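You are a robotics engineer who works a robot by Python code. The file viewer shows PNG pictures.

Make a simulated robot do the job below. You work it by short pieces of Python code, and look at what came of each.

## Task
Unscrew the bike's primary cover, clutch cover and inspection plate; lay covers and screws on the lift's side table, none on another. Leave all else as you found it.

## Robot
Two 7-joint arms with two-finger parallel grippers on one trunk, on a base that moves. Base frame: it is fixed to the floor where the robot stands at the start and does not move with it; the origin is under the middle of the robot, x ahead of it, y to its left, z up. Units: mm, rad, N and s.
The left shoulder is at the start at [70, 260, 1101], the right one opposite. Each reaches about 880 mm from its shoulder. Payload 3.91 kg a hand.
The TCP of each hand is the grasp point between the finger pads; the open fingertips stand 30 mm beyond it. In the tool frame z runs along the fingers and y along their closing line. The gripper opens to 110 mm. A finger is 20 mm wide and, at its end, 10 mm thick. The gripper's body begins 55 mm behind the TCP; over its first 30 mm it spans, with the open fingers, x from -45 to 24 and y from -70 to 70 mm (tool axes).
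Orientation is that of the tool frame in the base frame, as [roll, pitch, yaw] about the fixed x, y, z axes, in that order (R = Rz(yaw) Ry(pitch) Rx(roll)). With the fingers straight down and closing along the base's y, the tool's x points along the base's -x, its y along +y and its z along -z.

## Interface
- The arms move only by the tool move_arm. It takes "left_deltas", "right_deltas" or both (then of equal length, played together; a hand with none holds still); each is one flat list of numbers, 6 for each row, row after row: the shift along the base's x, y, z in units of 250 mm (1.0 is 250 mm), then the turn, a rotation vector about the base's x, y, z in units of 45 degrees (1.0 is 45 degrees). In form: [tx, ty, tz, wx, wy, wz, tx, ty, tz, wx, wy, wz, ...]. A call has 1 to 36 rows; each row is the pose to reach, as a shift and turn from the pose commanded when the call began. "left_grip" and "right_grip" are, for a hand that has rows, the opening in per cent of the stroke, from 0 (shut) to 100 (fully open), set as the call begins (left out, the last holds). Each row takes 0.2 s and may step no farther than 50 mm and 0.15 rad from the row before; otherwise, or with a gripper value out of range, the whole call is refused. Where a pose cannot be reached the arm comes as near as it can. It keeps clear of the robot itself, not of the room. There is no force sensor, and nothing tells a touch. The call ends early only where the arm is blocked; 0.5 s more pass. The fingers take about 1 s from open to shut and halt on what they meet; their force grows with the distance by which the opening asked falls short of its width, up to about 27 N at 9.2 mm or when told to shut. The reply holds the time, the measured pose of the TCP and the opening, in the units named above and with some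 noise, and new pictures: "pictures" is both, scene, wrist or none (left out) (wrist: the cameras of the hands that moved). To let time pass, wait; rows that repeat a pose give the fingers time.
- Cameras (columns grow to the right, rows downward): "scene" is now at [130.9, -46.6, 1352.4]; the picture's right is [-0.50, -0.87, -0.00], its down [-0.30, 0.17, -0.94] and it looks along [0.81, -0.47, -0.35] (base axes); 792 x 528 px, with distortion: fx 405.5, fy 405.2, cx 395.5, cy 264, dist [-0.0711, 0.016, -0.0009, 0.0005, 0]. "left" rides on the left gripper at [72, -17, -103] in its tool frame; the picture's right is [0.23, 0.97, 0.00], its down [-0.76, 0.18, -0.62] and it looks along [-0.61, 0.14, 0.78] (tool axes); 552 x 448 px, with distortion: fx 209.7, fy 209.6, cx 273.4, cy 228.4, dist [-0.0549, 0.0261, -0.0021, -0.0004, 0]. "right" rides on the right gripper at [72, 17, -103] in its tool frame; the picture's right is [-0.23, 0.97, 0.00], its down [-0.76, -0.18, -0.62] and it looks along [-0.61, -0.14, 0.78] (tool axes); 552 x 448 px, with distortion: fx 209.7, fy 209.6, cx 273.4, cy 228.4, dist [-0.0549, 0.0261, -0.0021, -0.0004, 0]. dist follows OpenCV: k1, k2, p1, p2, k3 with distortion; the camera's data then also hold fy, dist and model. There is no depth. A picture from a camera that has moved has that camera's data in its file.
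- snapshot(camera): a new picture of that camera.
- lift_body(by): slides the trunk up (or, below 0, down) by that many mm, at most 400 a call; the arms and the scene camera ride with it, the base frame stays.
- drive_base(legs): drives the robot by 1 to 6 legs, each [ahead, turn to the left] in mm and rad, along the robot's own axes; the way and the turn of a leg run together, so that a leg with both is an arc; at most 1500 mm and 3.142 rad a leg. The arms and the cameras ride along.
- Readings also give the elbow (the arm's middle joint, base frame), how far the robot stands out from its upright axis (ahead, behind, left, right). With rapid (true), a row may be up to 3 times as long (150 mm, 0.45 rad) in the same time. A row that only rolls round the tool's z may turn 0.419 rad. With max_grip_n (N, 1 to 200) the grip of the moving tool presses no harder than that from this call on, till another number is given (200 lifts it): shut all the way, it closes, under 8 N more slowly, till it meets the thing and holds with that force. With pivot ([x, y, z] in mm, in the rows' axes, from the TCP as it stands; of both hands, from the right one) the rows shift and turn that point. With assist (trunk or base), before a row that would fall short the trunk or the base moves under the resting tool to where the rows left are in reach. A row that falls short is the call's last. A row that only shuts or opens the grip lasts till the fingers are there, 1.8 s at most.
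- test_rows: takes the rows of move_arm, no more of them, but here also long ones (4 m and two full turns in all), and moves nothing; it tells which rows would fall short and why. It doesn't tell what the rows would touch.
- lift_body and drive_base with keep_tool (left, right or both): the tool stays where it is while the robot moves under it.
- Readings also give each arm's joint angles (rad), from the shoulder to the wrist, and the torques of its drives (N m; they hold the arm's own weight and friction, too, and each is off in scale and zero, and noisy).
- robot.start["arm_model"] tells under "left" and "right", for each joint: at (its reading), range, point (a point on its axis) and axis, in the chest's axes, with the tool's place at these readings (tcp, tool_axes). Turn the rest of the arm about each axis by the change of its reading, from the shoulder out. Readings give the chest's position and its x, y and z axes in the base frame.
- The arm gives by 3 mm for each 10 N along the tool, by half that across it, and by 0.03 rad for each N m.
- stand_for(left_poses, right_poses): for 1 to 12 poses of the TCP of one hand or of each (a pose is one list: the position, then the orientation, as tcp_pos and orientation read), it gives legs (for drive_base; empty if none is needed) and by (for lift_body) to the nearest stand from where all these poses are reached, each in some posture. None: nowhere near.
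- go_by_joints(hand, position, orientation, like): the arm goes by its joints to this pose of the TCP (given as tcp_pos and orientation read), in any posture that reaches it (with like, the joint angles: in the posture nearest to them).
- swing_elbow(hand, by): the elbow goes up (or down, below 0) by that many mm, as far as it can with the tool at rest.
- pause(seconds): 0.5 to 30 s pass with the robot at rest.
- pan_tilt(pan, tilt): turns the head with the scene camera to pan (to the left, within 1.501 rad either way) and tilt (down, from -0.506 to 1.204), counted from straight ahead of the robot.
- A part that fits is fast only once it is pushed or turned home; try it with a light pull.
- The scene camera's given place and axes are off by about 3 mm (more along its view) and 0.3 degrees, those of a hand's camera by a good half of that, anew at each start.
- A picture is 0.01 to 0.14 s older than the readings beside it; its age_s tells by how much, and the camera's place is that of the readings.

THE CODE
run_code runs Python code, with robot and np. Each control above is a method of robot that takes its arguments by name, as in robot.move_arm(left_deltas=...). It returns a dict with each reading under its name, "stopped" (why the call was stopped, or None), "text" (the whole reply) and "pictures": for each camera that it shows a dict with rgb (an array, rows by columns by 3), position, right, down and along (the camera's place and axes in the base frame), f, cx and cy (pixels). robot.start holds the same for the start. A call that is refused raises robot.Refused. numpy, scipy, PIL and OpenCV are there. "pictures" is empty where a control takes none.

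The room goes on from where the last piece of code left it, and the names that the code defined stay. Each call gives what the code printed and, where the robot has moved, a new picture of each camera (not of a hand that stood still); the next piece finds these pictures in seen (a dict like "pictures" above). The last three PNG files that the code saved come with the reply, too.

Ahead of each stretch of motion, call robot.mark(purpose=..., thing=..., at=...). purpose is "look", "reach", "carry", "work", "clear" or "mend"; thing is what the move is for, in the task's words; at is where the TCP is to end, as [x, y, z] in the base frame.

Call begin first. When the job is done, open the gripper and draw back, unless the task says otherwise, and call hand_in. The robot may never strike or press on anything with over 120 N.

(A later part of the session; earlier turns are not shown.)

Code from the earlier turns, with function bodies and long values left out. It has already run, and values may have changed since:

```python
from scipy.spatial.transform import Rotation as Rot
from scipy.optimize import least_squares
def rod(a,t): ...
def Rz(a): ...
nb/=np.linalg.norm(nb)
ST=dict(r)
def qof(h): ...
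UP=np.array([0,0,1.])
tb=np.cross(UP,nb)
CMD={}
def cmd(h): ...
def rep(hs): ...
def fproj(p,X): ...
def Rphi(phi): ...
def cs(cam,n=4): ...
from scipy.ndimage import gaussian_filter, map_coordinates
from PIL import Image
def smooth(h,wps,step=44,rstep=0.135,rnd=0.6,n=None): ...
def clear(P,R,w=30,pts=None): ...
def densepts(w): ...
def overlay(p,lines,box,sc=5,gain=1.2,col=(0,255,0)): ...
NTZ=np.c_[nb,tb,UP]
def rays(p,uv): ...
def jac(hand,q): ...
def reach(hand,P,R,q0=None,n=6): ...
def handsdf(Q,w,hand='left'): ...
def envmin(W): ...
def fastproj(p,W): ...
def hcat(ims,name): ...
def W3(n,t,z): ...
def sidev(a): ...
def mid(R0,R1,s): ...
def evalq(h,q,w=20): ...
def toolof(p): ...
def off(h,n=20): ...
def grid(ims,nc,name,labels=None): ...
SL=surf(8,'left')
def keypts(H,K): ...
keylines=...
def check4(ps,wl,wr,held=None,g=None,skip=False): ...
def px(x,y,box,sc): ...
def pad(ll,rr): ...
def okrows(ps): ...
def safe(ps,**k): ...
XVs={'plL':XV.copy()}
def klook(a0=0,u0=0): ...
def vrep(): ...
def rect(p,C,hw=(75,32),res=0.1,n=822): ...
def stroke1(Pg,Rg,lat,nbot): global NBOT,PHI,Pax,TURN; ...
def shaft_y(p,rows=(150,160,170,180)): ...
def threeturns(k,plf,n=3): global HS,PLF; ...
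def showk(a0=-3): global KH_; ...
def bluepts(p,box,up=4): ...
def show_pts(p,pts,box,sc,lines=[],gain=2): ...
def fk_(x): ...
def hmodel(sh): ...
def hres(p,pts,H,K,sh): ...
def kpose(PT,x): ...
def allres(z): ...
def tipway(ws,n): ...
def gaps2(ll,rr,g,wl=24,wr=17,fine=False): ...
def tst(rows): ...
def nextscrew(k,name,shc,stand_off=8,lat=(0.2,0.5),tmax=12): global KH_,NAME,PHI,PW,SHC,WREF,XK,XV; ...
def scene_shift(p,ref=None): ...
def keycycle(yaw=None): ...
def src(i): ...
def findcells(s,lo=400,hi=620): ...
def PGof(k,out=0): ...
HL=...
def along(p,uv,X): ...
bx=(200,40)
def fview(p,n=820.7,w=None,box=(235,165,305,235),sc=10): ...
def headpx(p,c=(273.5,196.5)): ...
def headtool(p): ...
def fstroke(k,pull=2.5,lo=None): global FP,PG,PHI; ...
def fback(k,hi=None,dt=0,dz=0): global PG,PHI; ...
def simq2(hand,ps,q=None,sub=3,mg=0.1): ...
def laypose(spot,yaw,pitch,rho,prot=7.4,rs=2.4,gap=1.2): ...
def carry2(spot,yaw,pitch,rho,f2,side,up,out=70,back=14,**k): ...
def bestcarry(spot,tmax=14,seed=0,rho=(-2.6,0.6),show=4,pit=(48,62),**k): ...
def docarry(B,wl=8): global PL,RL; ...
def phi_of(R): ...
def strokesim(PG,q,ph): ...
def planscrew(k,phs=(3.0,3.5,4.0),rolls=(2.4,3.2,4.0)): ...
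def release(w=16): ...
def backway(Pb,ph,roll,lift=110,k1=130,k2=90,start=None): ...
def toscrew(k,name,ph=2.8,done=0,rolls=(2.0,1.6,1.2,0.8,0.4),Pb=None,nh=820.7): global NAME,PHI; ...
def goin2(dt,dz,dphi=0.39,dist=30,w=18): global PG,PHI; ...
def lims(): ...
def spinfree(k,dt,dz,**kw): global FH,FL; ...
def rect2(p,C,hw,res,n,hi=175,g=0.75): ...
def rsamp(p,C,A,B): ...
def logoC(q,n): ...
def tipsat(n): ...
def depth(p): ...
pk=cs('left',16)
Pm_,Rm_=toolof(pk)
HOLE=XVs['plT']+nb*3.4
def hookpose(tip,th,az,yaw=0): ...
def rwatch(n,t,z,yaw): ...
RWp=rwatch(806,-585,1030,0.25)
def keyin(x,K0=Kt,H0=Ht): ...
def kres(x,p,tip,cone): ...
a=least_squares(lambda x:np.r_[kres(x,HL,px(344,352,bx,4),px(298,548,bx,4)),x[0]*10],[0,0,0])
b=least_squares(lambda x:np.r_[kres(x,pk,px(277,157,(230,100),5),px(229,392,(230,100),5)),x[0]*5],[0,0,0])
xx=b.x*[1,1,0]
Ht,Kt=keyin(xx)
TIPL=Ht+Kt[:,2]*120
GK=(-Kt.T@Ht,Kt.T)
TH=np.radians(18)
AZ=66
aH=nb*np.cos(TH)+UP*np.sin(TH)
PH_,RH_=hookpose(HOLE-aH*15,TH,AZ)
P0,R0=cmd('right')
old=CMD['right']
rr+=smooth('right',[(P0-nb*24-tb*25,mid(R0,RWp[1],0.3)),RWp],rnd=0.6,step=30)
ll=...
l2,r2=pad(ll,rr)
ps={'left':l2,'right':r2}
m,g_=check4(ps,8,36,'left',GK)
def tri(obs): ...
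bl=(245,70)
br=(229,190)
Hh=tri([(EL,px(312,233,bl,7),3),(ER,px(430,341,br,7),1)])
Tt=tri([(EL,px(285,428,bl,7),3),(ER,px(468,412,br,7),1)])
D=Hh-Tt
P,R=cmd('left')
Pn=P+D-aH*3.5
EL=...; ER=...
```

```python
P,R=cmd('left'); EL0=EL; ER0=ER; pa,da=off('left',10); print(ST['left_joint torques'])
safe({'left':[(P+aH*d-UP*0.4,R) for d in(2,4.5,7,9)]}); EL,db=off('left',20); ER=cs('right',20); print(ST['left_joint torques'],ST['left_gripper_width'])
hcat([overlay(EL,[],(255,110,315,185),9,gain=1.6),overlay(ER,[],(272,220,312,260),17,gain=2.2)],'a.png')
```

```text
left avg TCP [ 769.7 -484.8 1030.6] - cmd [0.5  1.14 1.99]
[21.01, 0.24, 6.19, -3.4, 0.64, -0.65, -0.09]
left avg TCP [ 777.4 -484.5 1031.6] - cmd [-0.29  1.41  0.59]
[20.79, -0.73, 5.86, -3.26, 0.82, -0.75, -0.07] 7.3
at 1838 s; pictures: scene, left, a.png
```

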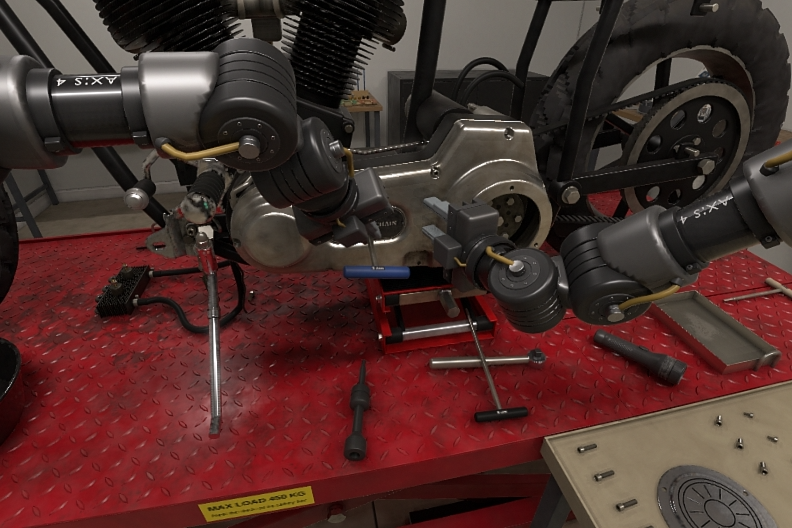

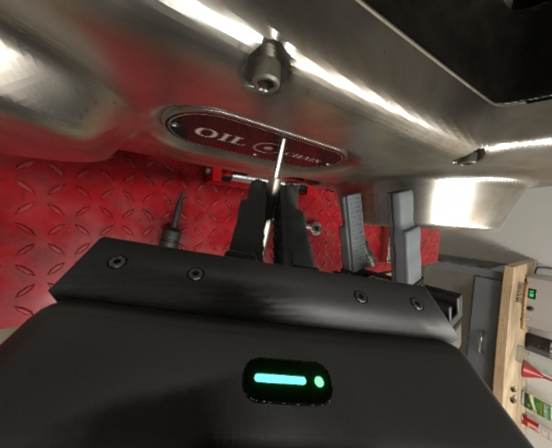

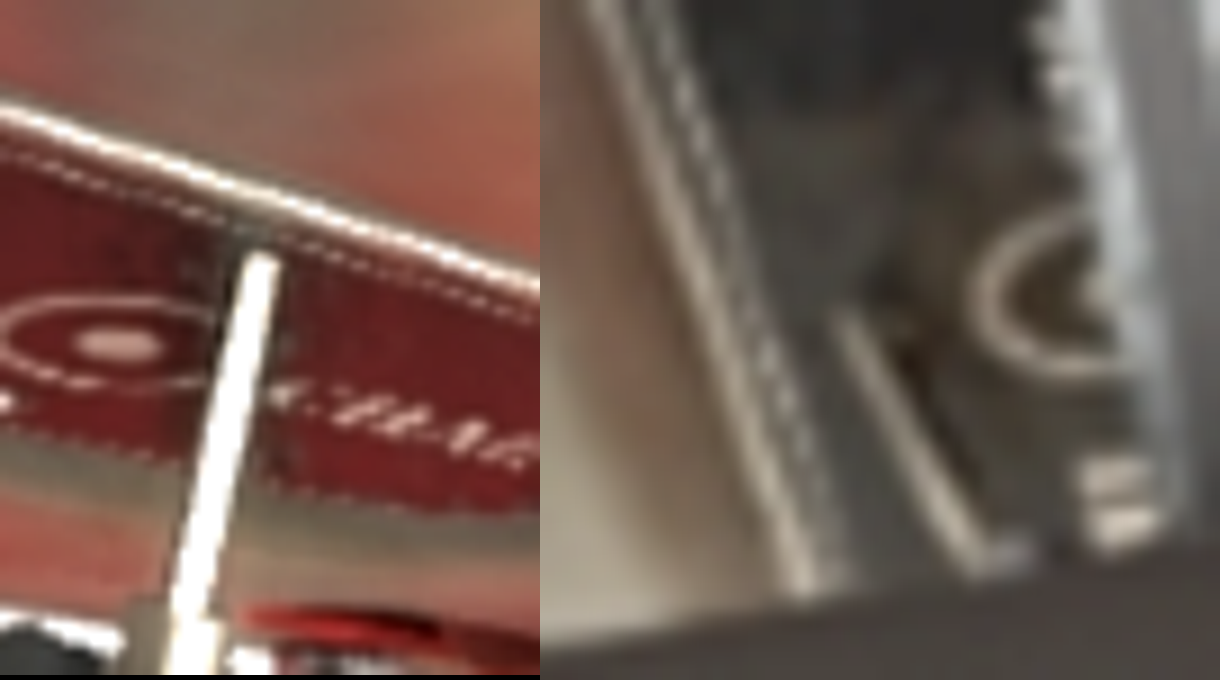

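```python
def hookview(tag=''):
    global EL,ER
    EL,db=off('left',20); ER=cs('right',16); print(tag,ST['left_joint torques'],ST['left_gripper_width'])
    Pt,Rt=toolof(EL); C=logoC(EL,825.4); Hh=C+UP*18.9; H_,K_=Pt+Rt@Ht,Rt@Kt; d=(Hh-H_)@K_; print('   hole in key frame',d.round(1),'depth of tip',round(120-d[2],1))
    I=hcat([overlay(EL,[],(215,105,355,195),5,gain=1.6),overlay(ER,[],(262,190,322,260),7,gain=2.2)],'c.png'); HV.append(Image.open('c.png').copy()); grid(HV[-2:],1,'a.png')
HV=[]; hookview('before')
P,R=cmd('left'); safe({'left':[(P+aH*d,R) for d in(2,4)]}); hookview('deeper')
import os; os.remove('c.png')
```

```text
left avg TCP [ 777.4 -484.5 1031.6] - cmd [-0.29  1.41  0.59]
before [20.79, -0.73, 5.86, -3.26, 0.82, -0.75, -0.07] 7.3
   hole in key frame [  0.7   1.8 114.7] depth of tip 5.3
left avg TCP [ 779.8 -484.1 1032.6] - cmd [-1.79  1.8   0.39]
deeper [21.2, -0.36, 5.67, -3.81, 0.75, -0.78, -0.07] 7.3
   hole in key frame [ -1.6  -0.7 111.4] depth of tip 8.6
at 1838 s; pictures: scene, left, a.png
```

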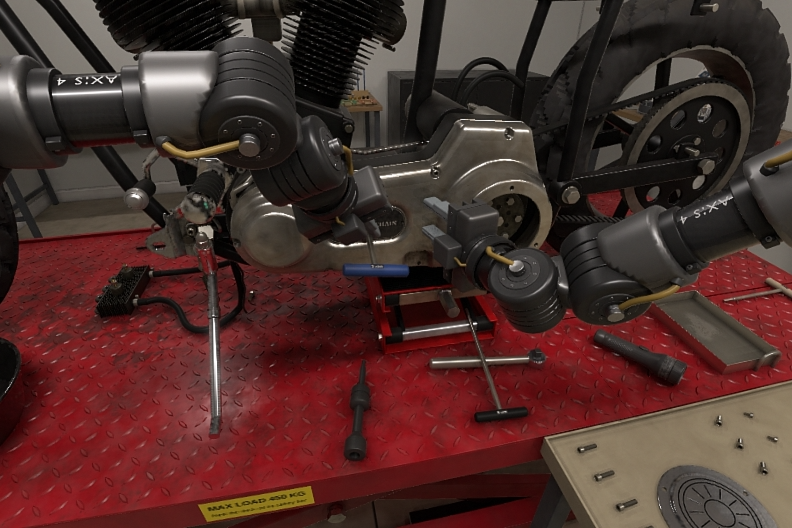

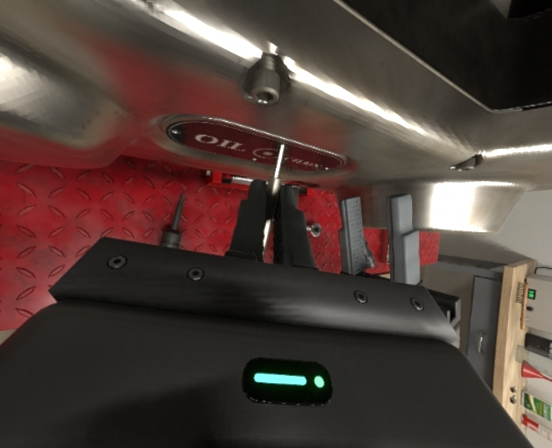

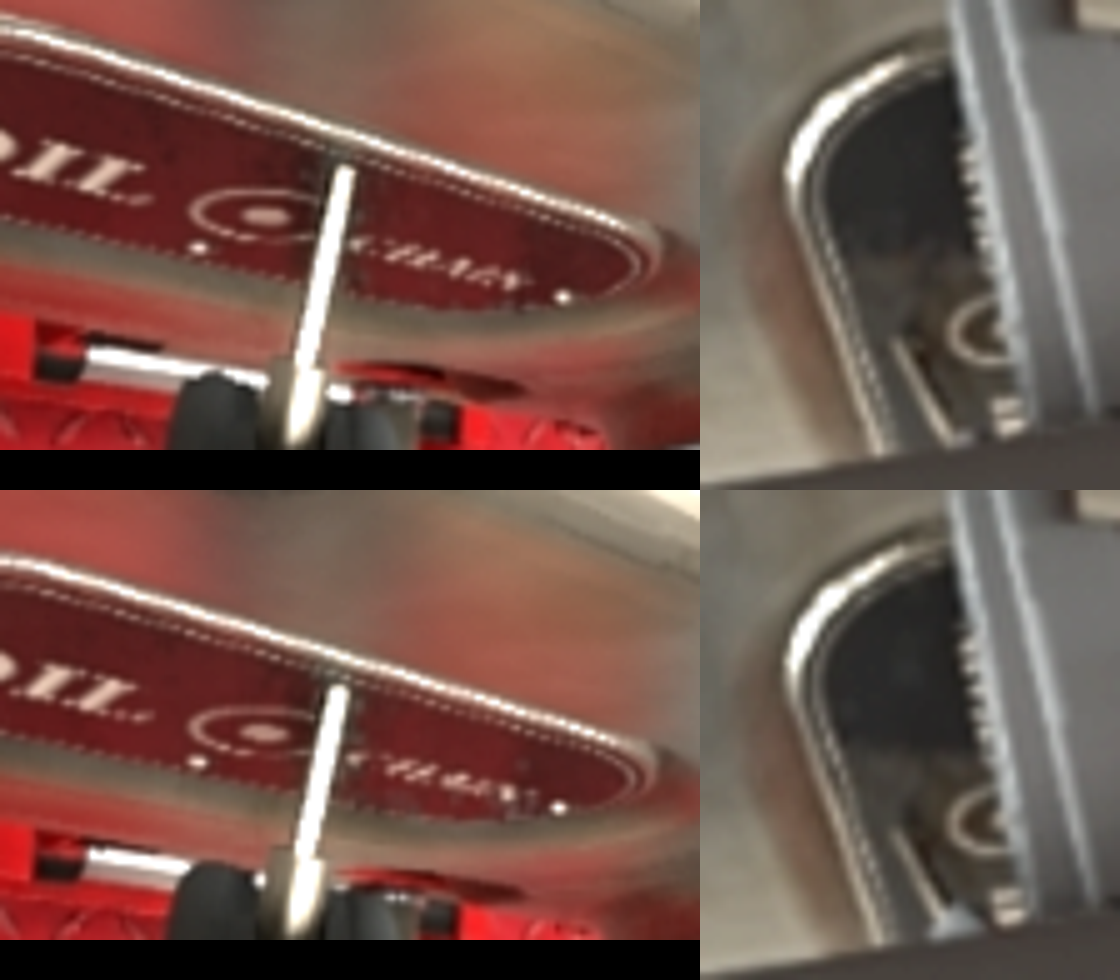

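```python
P,R=cmd('left'); Pv=P+R@TIPL-aH*6.9; RH0=R.copy(); TH0=TH
def hookat(th,din,lat=0):
    """key tilted th, its tip din beyond the hole's middle, hand shifted lat across the key"""
    Rn=rod(-tb,th-TH0)@RH0; a=nb*np.cos(th)+UP*np.sin(th); dn=nb*np.sin(th)-UP*np.cos(th); return Pv+a*din+dn*lat-Rn@TIPL,Rn
print((hookat(np.radians(30),5)[1]@Kt[:,2])@NTZ,[round(envmin(SL@hookat(np.radians(t),5.5)[1].T+hookat(np.radians(t),5.5)[0]).min(),1) for t in(24,30,36,42)])
def hookview(tag=''):
    global EL,ER
    EL=cs('left',24); ER=cs('right',12); Pt,Rt=toolof(EL); Pc,Rc=cmd('left'); a=Rc@Kt[:,2]; dn=np.cross(tb,a); B=np.c_[a,dn,tb]; g=np.array([0,0,19.])
    tq=np.mean([robot.snapshot(camera='left').get('left_joint torques',ST['left_joint torques']) for i in range(1)],0)
    print(tag,'grip point err (along, down, t)',((Pt+Rt@g-Pc-Rc@g)@B).round(2),'rot',(Rot.from_matrix(Rt@Rc.T).as_rotvec()@B).round(4),np.round(tq,2),ST['left_gripper_width'])
    I=Image.new('RGB',(1660,490)); I.paste(overlay(EL,[],(205,105,365,203),5,gain=1.6),(0,0)); I.paste(overlay(ER,[],(262,190,322,260),7,gain=2.2),(800,0)); I.paste(overlay(cs('scene',4),[],(335,200,423,298),5,gain=1.5),(1220,0)); HV.append(I); grid(HV[-2:],1,'a.png')
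robot.mark(purpose='work',thing='hook the inspection plate out with the key',at=[float(v) for v in hookat(np.radians(33),5.5)[0]])
HV=[]; hookview('18')
safe({'left':[hookat(np.radians(t),d) for t,d in((21,6.4),(24,5.9),(26,5.6))]}); hookview('26')
```

```text
[ 0.866 -0.     0.5  ] [np.float64(9.0), np.float64(6.6), np.float64(4.0), np.float64(1.2)]
18 grip point err (along, down, t) [-1.64 -0.9   1.81] rot [-0.    -0.003  0.005] [21.2  -0.36  5.67 -3.81  0.75 -0.78 -0.07] 7.3
26 grip point err (along, down, t) [ 0.24 -3.99  1.05] rot [-0.006 -0.008  0.005] [17.28 -0.92  3.9  -1.18  0.38 -0.08 -0.31] 7.5
at 1839 s; pictures: scene, left, a.png
```

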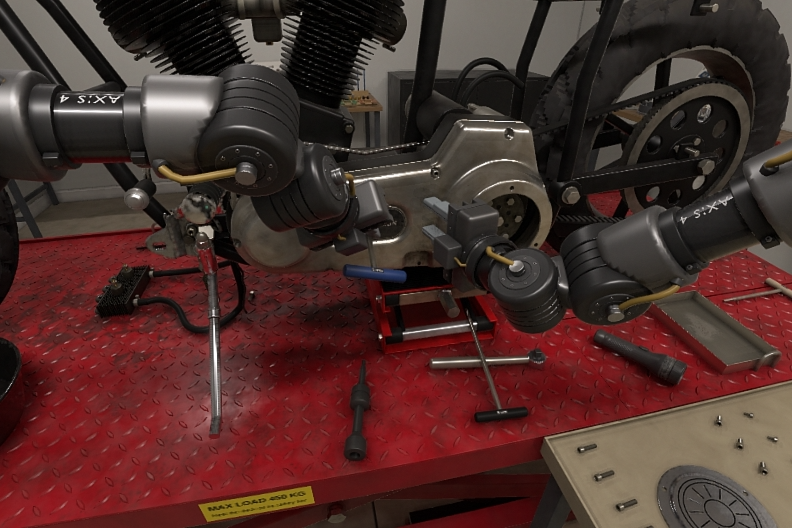

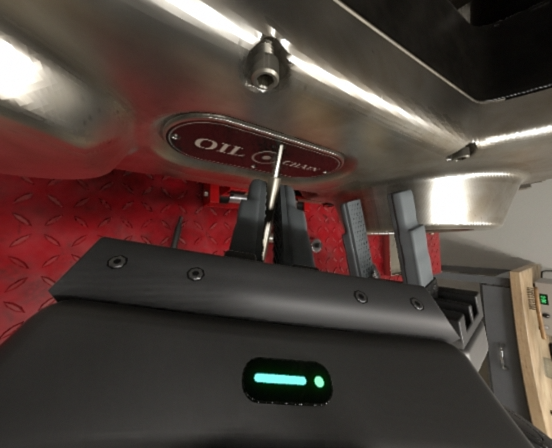

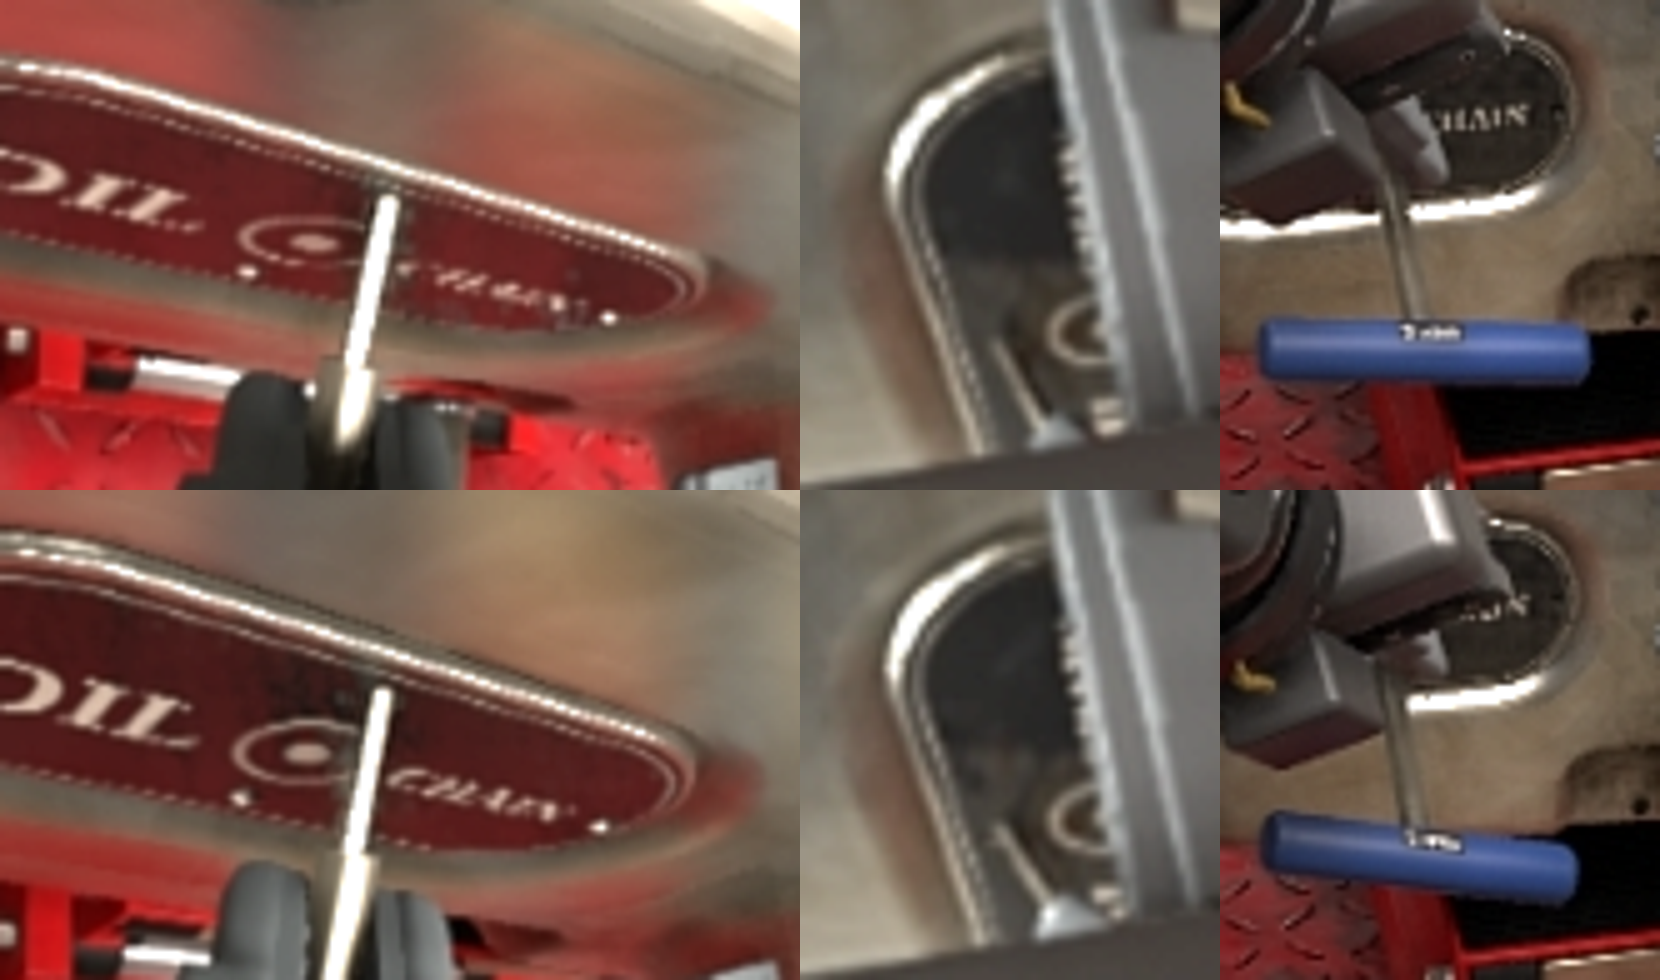

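```python
P,R=cmd('left'); a20=nb*np.cos(0.36)+UP*np.sin(0.36); W_=SL@R.T+P; e=envmin(W_); print(((W_[e.argmin()])@NTZ).round(),SL[e.argmin()].round(),e.min())
safe({'left':[(P-a20*d,R) for d in(1.5,3,4.5)]}); hookview('pull 4.5')
```

```text
[ 811. -483. 1008.] [ 10. -15.  30.] 8.150834681544893
pull 4.5 grip point err (along, down, t) [ 5.41 -3.65  3.26] rot [-0.006 -0.012 -0.006] [14.4  -4.87  3.4   2.83  0.63  2.15 -0.09] 7.4
at 1840 s; pictures: scene, a.png
```

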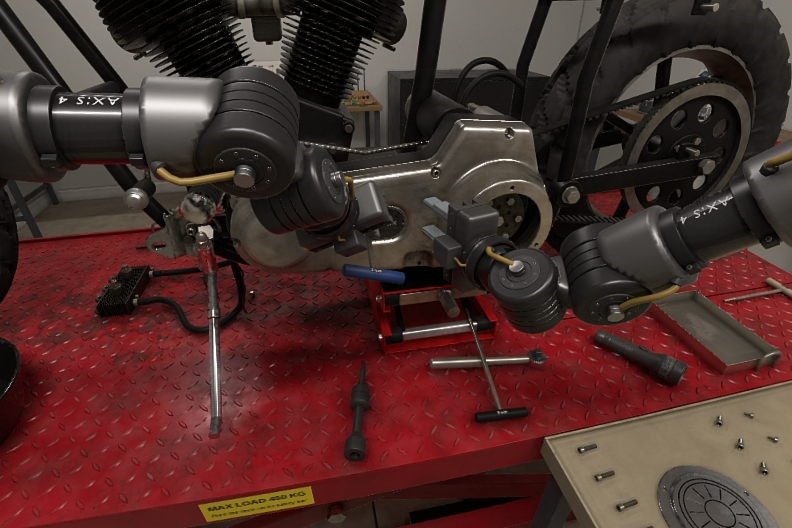

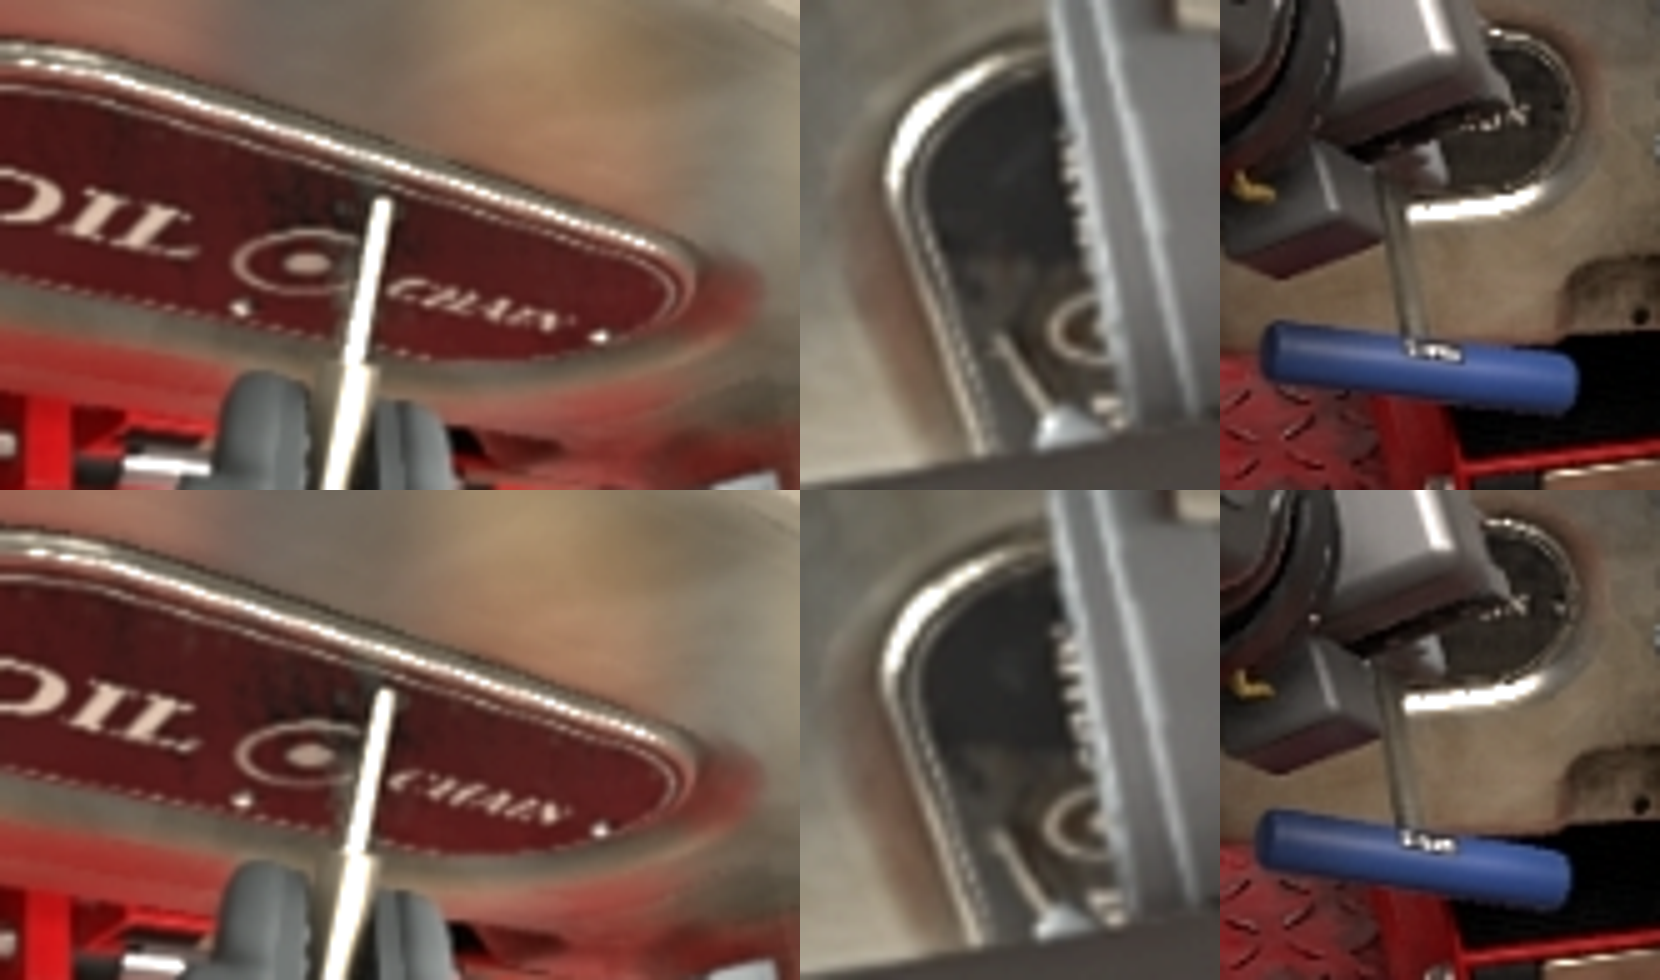

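```python
TQ0=np.array([21.0,-0.2,5.95,-3.35,0.72,-0.71,-0.08])
def wrench(h,tq0):
    q=qof(h); J=jac(h,q)*np.r_[1e-3*np.ones(3),np.ones(3)][:,None]; dt=np.array(ST[h+'_joint torques'])-tq0; Wt=1/np.array([1,1,0.7,0.7,0.25,0.25,0.15])
    A=np.r_[J.T*Wt[:,None],np.c_[np.zeros((3,3)),np.eye(3)/0.6]]; w=np.linalg.lstsq(A,np.r_[dt*Wt,0,0,0],rcond=None)[0]; Rc=np.array(ST['chest axes']).T
    return ((Rc@w[:3])@NTZ).round(1),((Rc@w[3:])@NTZ).round(2)
print(wrench('left',TQ0))
```

```text
(array([-12. ,  -0.3, -11.9]), array([-0.04, -0.27,  0.09]))
at 1840 s; pictures: none, as the robot has not moved
```

```python
P,R=cmd('left'); a28=nb*np.cos(0.4)+UP*np.sin(0.4)
safe({'left':[(P-a28*d,R) for d in(1.8,3.5)]}); hookview('pull 8'); print(wrench('left',TQ0))
```

```text
pull 8 grip point err (along, down, t) [ 8.2  -2.81  0.68] rot [-0.003 -0.015 -0.015] [12.14 -5.48  3.52  5.62  0.56  3.5  -0.06] 7.5
(array([-19.5,   2.5, -14.4]), array([-0.18, -0.2 , -0.05]))
at 1841 s; pictures: scene, a.png
```

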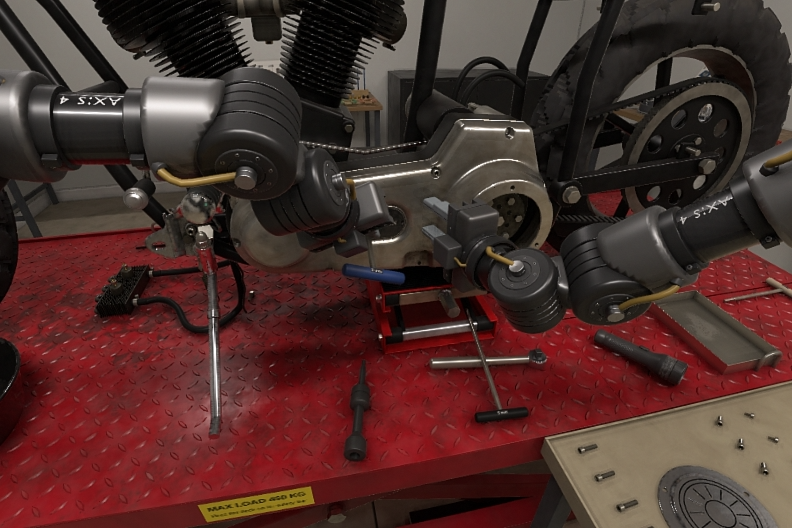

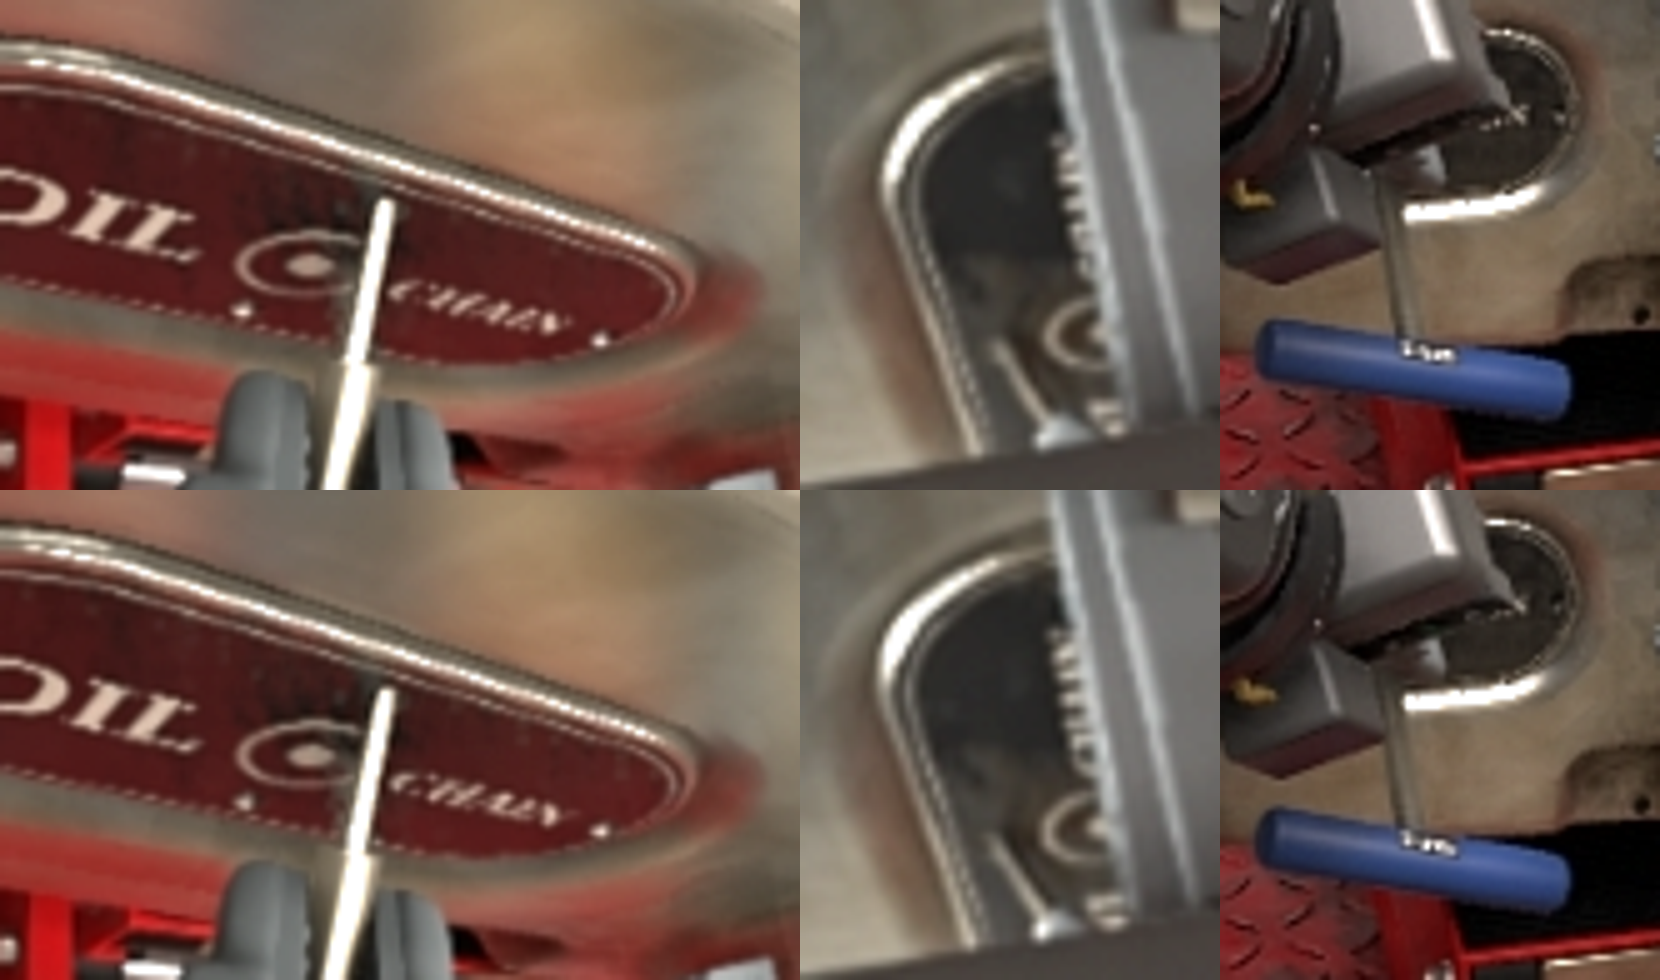

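```python
LG=45.7; gpt=np.array([0,0,19.]); Mid=Pv+UP*0.7
P,R=cmd('left'); Pt,Rt=toolof(EL); print('actual grip',((Pt+Rt@gpt-Mid)@NTZ).round(1))
def hk(thk,din,lat=0,pull=0,lead=6):
    th=np.radians(thk); Rn=rod(-tb,np.radians(thk+lead)-TH0)@RH0; a=nb*np.cos(th)+UP*np.sin(th); dn=nb*np.sin(th)-UP*np.cos(th)
    return Mid+a*(din-LG-pull)+dn*lat-Rn@gpt,Rn
print('model grip at start',((hk(20,7.3)[0]+hk(20,7.3)[1]@gpt-Mid)@NTZ).round(1),'cmd now',((P+R@gpt-Mid)@NTZ).round(1))
def hidden(p):
    im=np.asarray(p['rgb'],np.float32).mean(-1); P_,R_=toolof(p); s=np.arange(85,124,0.05); L=P_+(Ht+s[:,None]*Kt[:,2])@R_.T; uv=fastproj(p,L)
    pr=np.max([map_coordinates(im,[uv[:,1],uv[:,0]+o],order=3) for o in(-1.5,-0.5,0.5,1.5)],0); g=np.gradient(gaussian_filter(pr,6)); m=s>104; return round(s[m][np.argmin(g[m])],1)
print(hidden(EL0),hidden(EL))
r0=hk(19.5,6.6); rows=[((P+r0[0])/2,mid(R,r0[1],0.5)),r0,hk(19.5,5.6),hk(21,4.6),hk(25,3.9)]
safe({'left':rows}); hookview('25'); print(wrench('left',TQ0),hidden(EL))
```

```text
actual grip [-36.3   0.1 -15. ]
model grip at start [-36.1   0.  -13.1] cmd now [-42.4  -0.6 -21.1]
120.3 112.0
25 grip point err (along, down, t) [1.07 0.01 0.94] rot [ 0.001 -0.003  0.009] [22.61  0.93  7.08 -3.33  0.82 -1.32 -0.17] 7.4
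(array([-1.3,  1.8,  3.1]), array([-0.16, -0.24, -0.17])) 115.2
at 1842 s; pictures: scene, left, a.png
```

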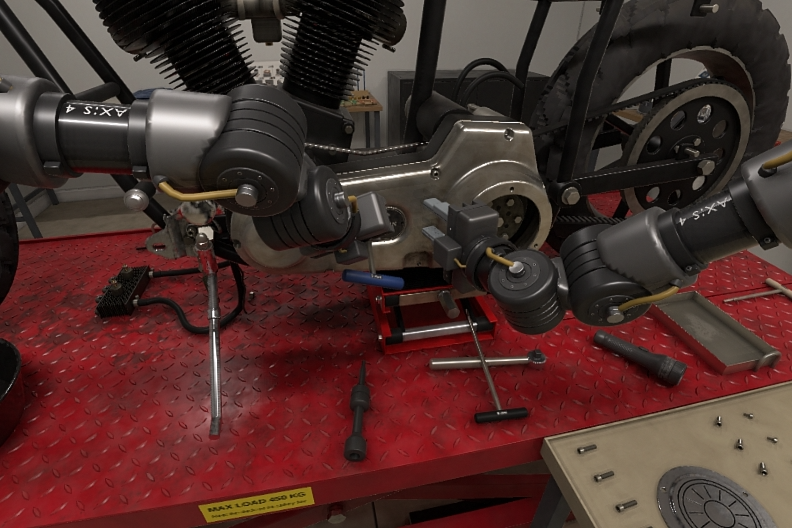

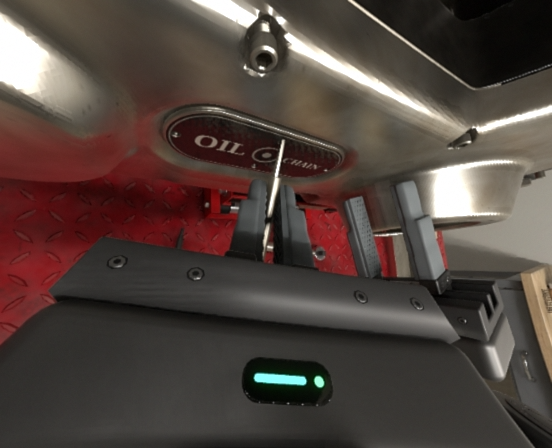

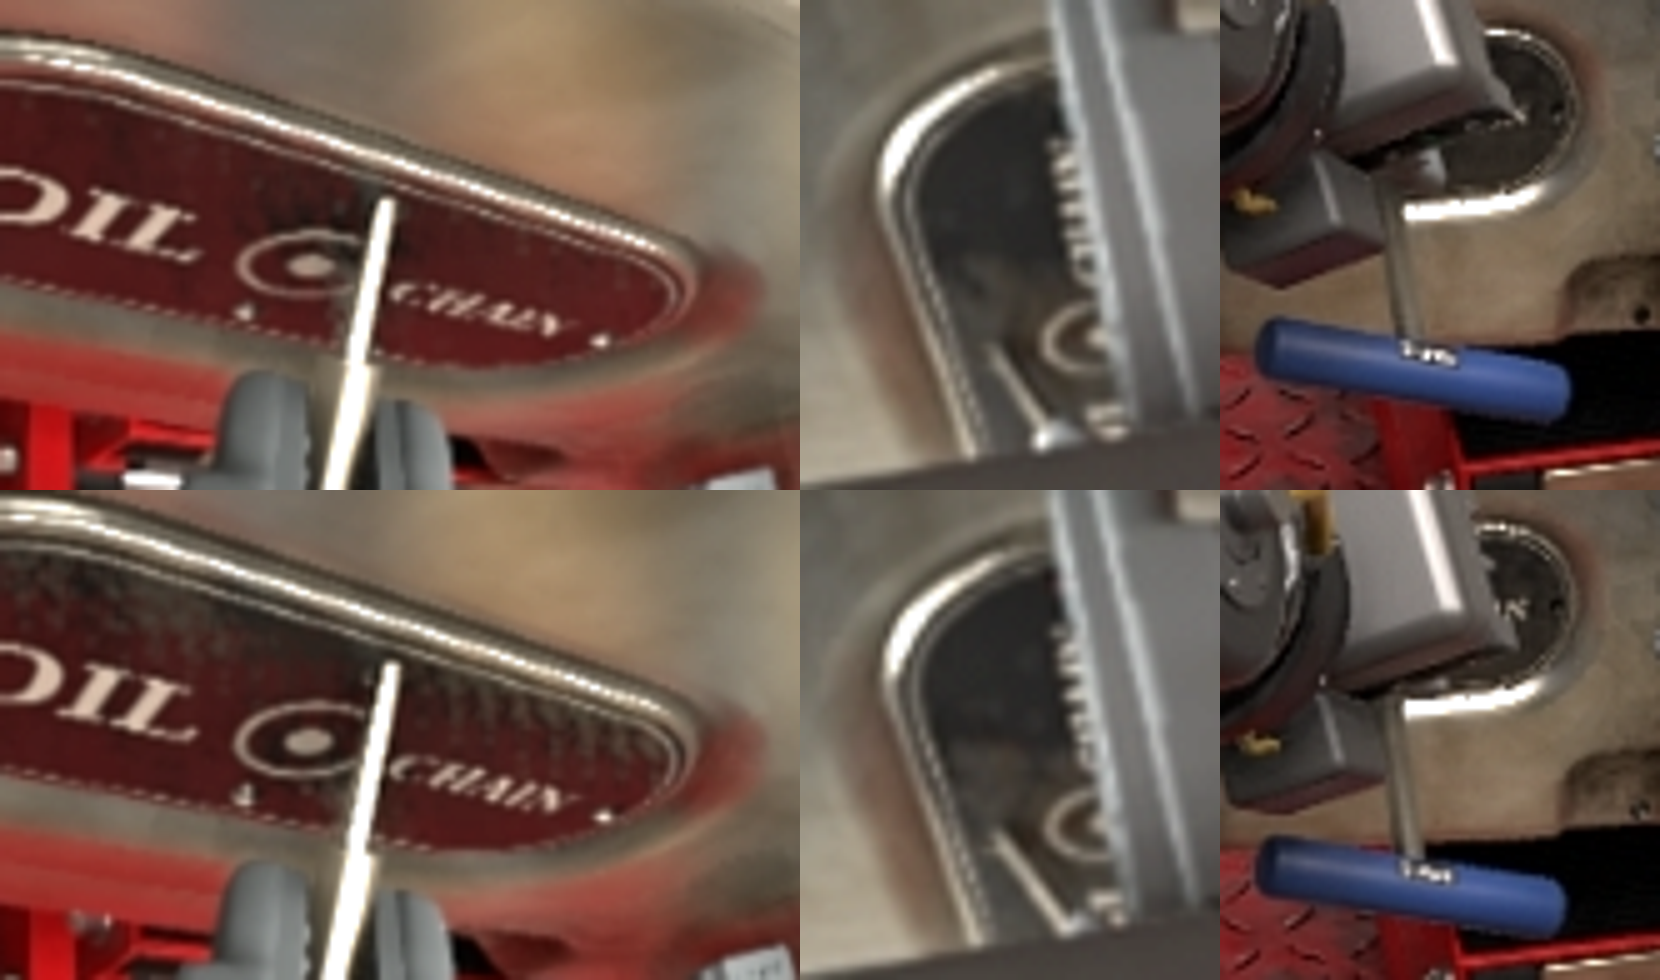

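```python
safe({'left':[hk(26,2.6),hk(29,1.7),hk(33,1.4)]}); hookview('33'); print(wrench('left',TQ0),hidden(EL))
hcat([overlay(q,[],(268,122,302,185),13,gain=1.3) for q in(EL0,EL)],'b.png')
```

```text
33 grip point err (along, down, t) [ 0.47 -0.23  2.3 ] rot [ 0.004 -0.     0.006] [20.93 -0.14  5.83 -3.22  0.41 -1.22 -0.14] 7.4
(array([-0.6,  0.9, -0.2]), array([-0.07, -0.46,  0.12])) 118.4
at 1843 s; pictures: scene, left, a.png, b.png
```

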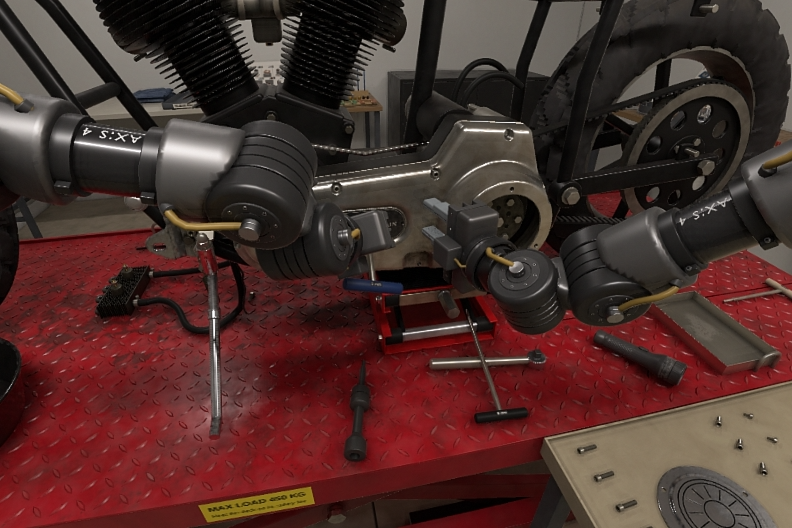

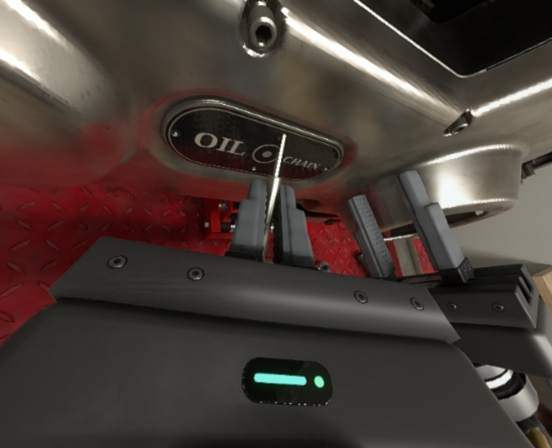

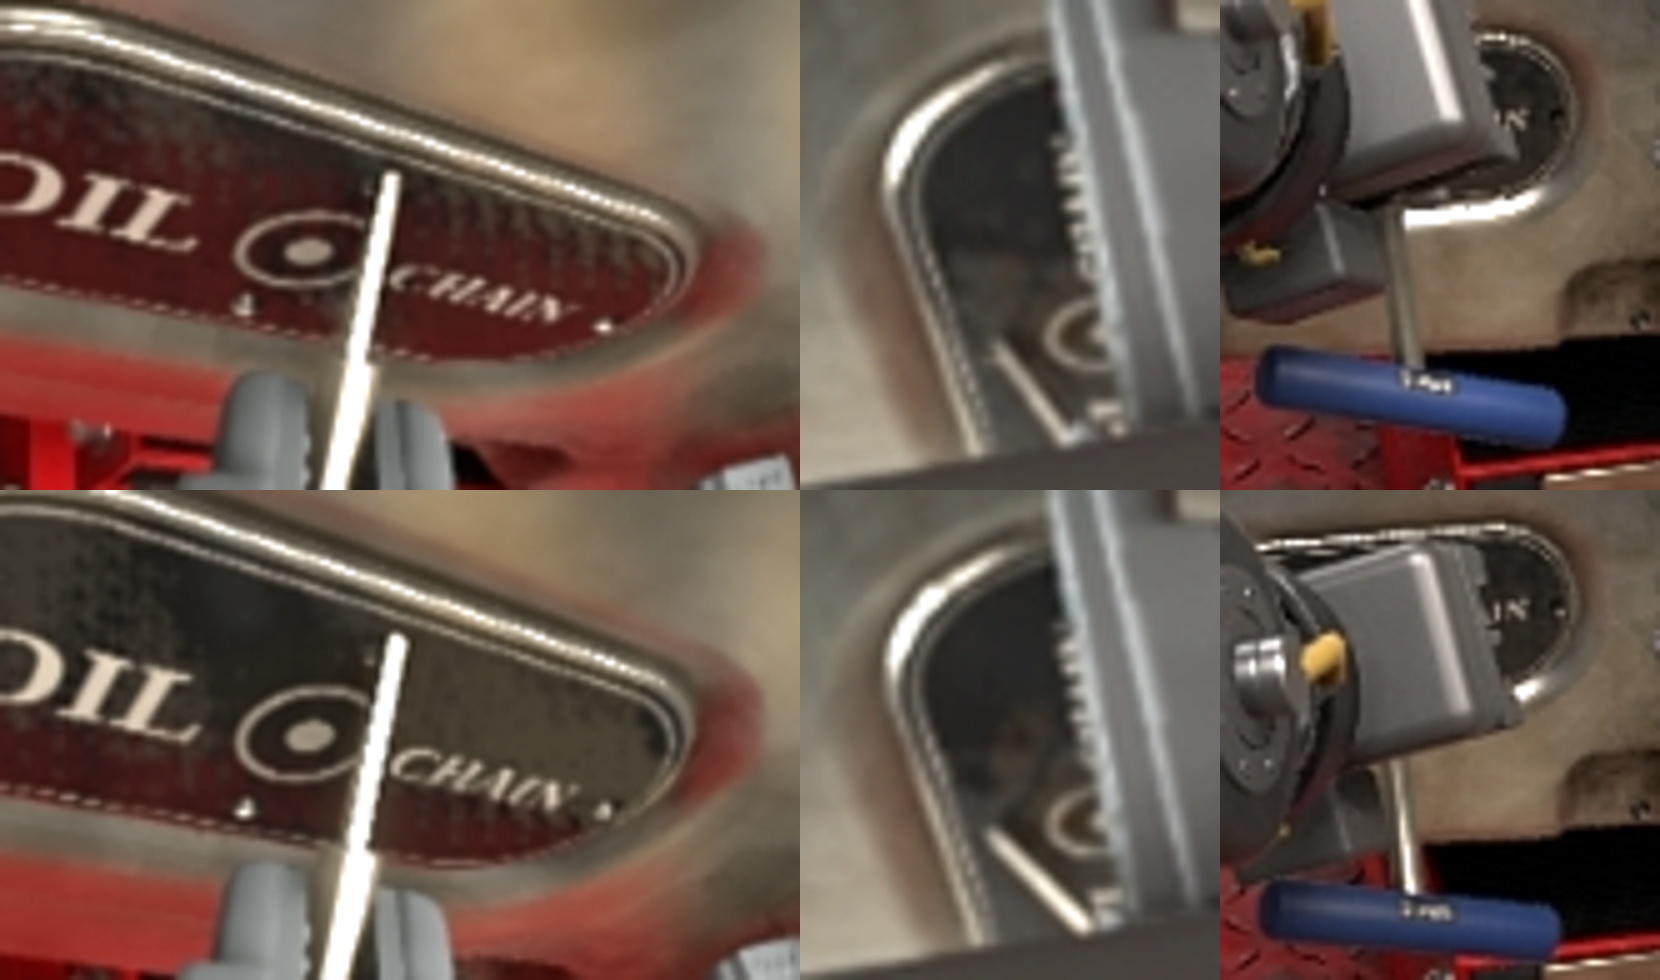

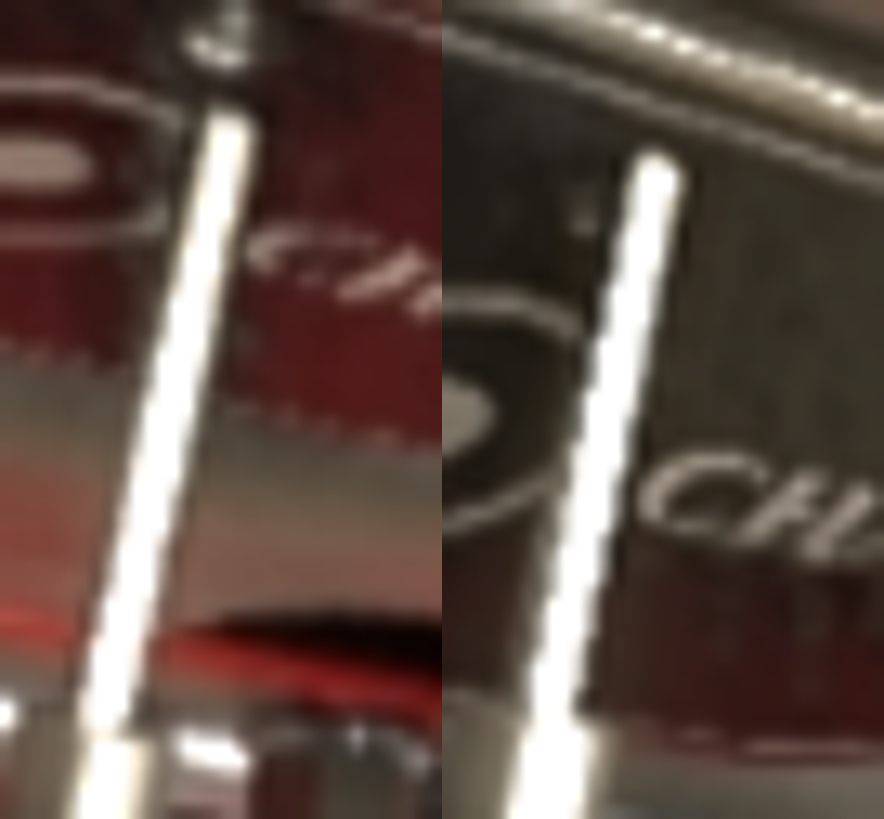

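```python
W_=SL@hk(44,1.8)[1].T+hk(44,1.8)[0]; print(envmin(W_).min()); rows=[hk(36,1.8),hk(39,1.9),hk(41,1.9)]; check4({'left':rows},8,36,'left',GK)
safe({'left':rows}); hookview('41'); print(wrench('left',TQ0),hidden(EL))
```

```text
3.943436879593378
rows 3 {'arms': 21.0, 'envL': 6.0, 'envR': 10.0, 'forearms': 68.0, 'furn': 215.0, 'mgL': 0.46, 'mgR': 0.01} qL [ 2.06  0.29 -1.97  1.95 -0.99 -0.87  0.14] qR [ 2.13  0.21 -2.56  1.87  0.47 -0.95  0.56]
   hand-hand, arm-arm, key-hand, key-env [ 34.  44.  35. -10.] at [2 2 0 0]
41 grip point err (along, down, t) [ 0.11 -0.46  0.78] rot [0.007 0.001 0.005] [21.85 -0.36  6.15 -3.33  0.34 -1.38  0.03] 7.4
(array([-2.4,  2.1,  1.4]), array([-0.14, -0.41,  0.31])) 118.6
at 1844 s; pictures: scene, left, a.png
```

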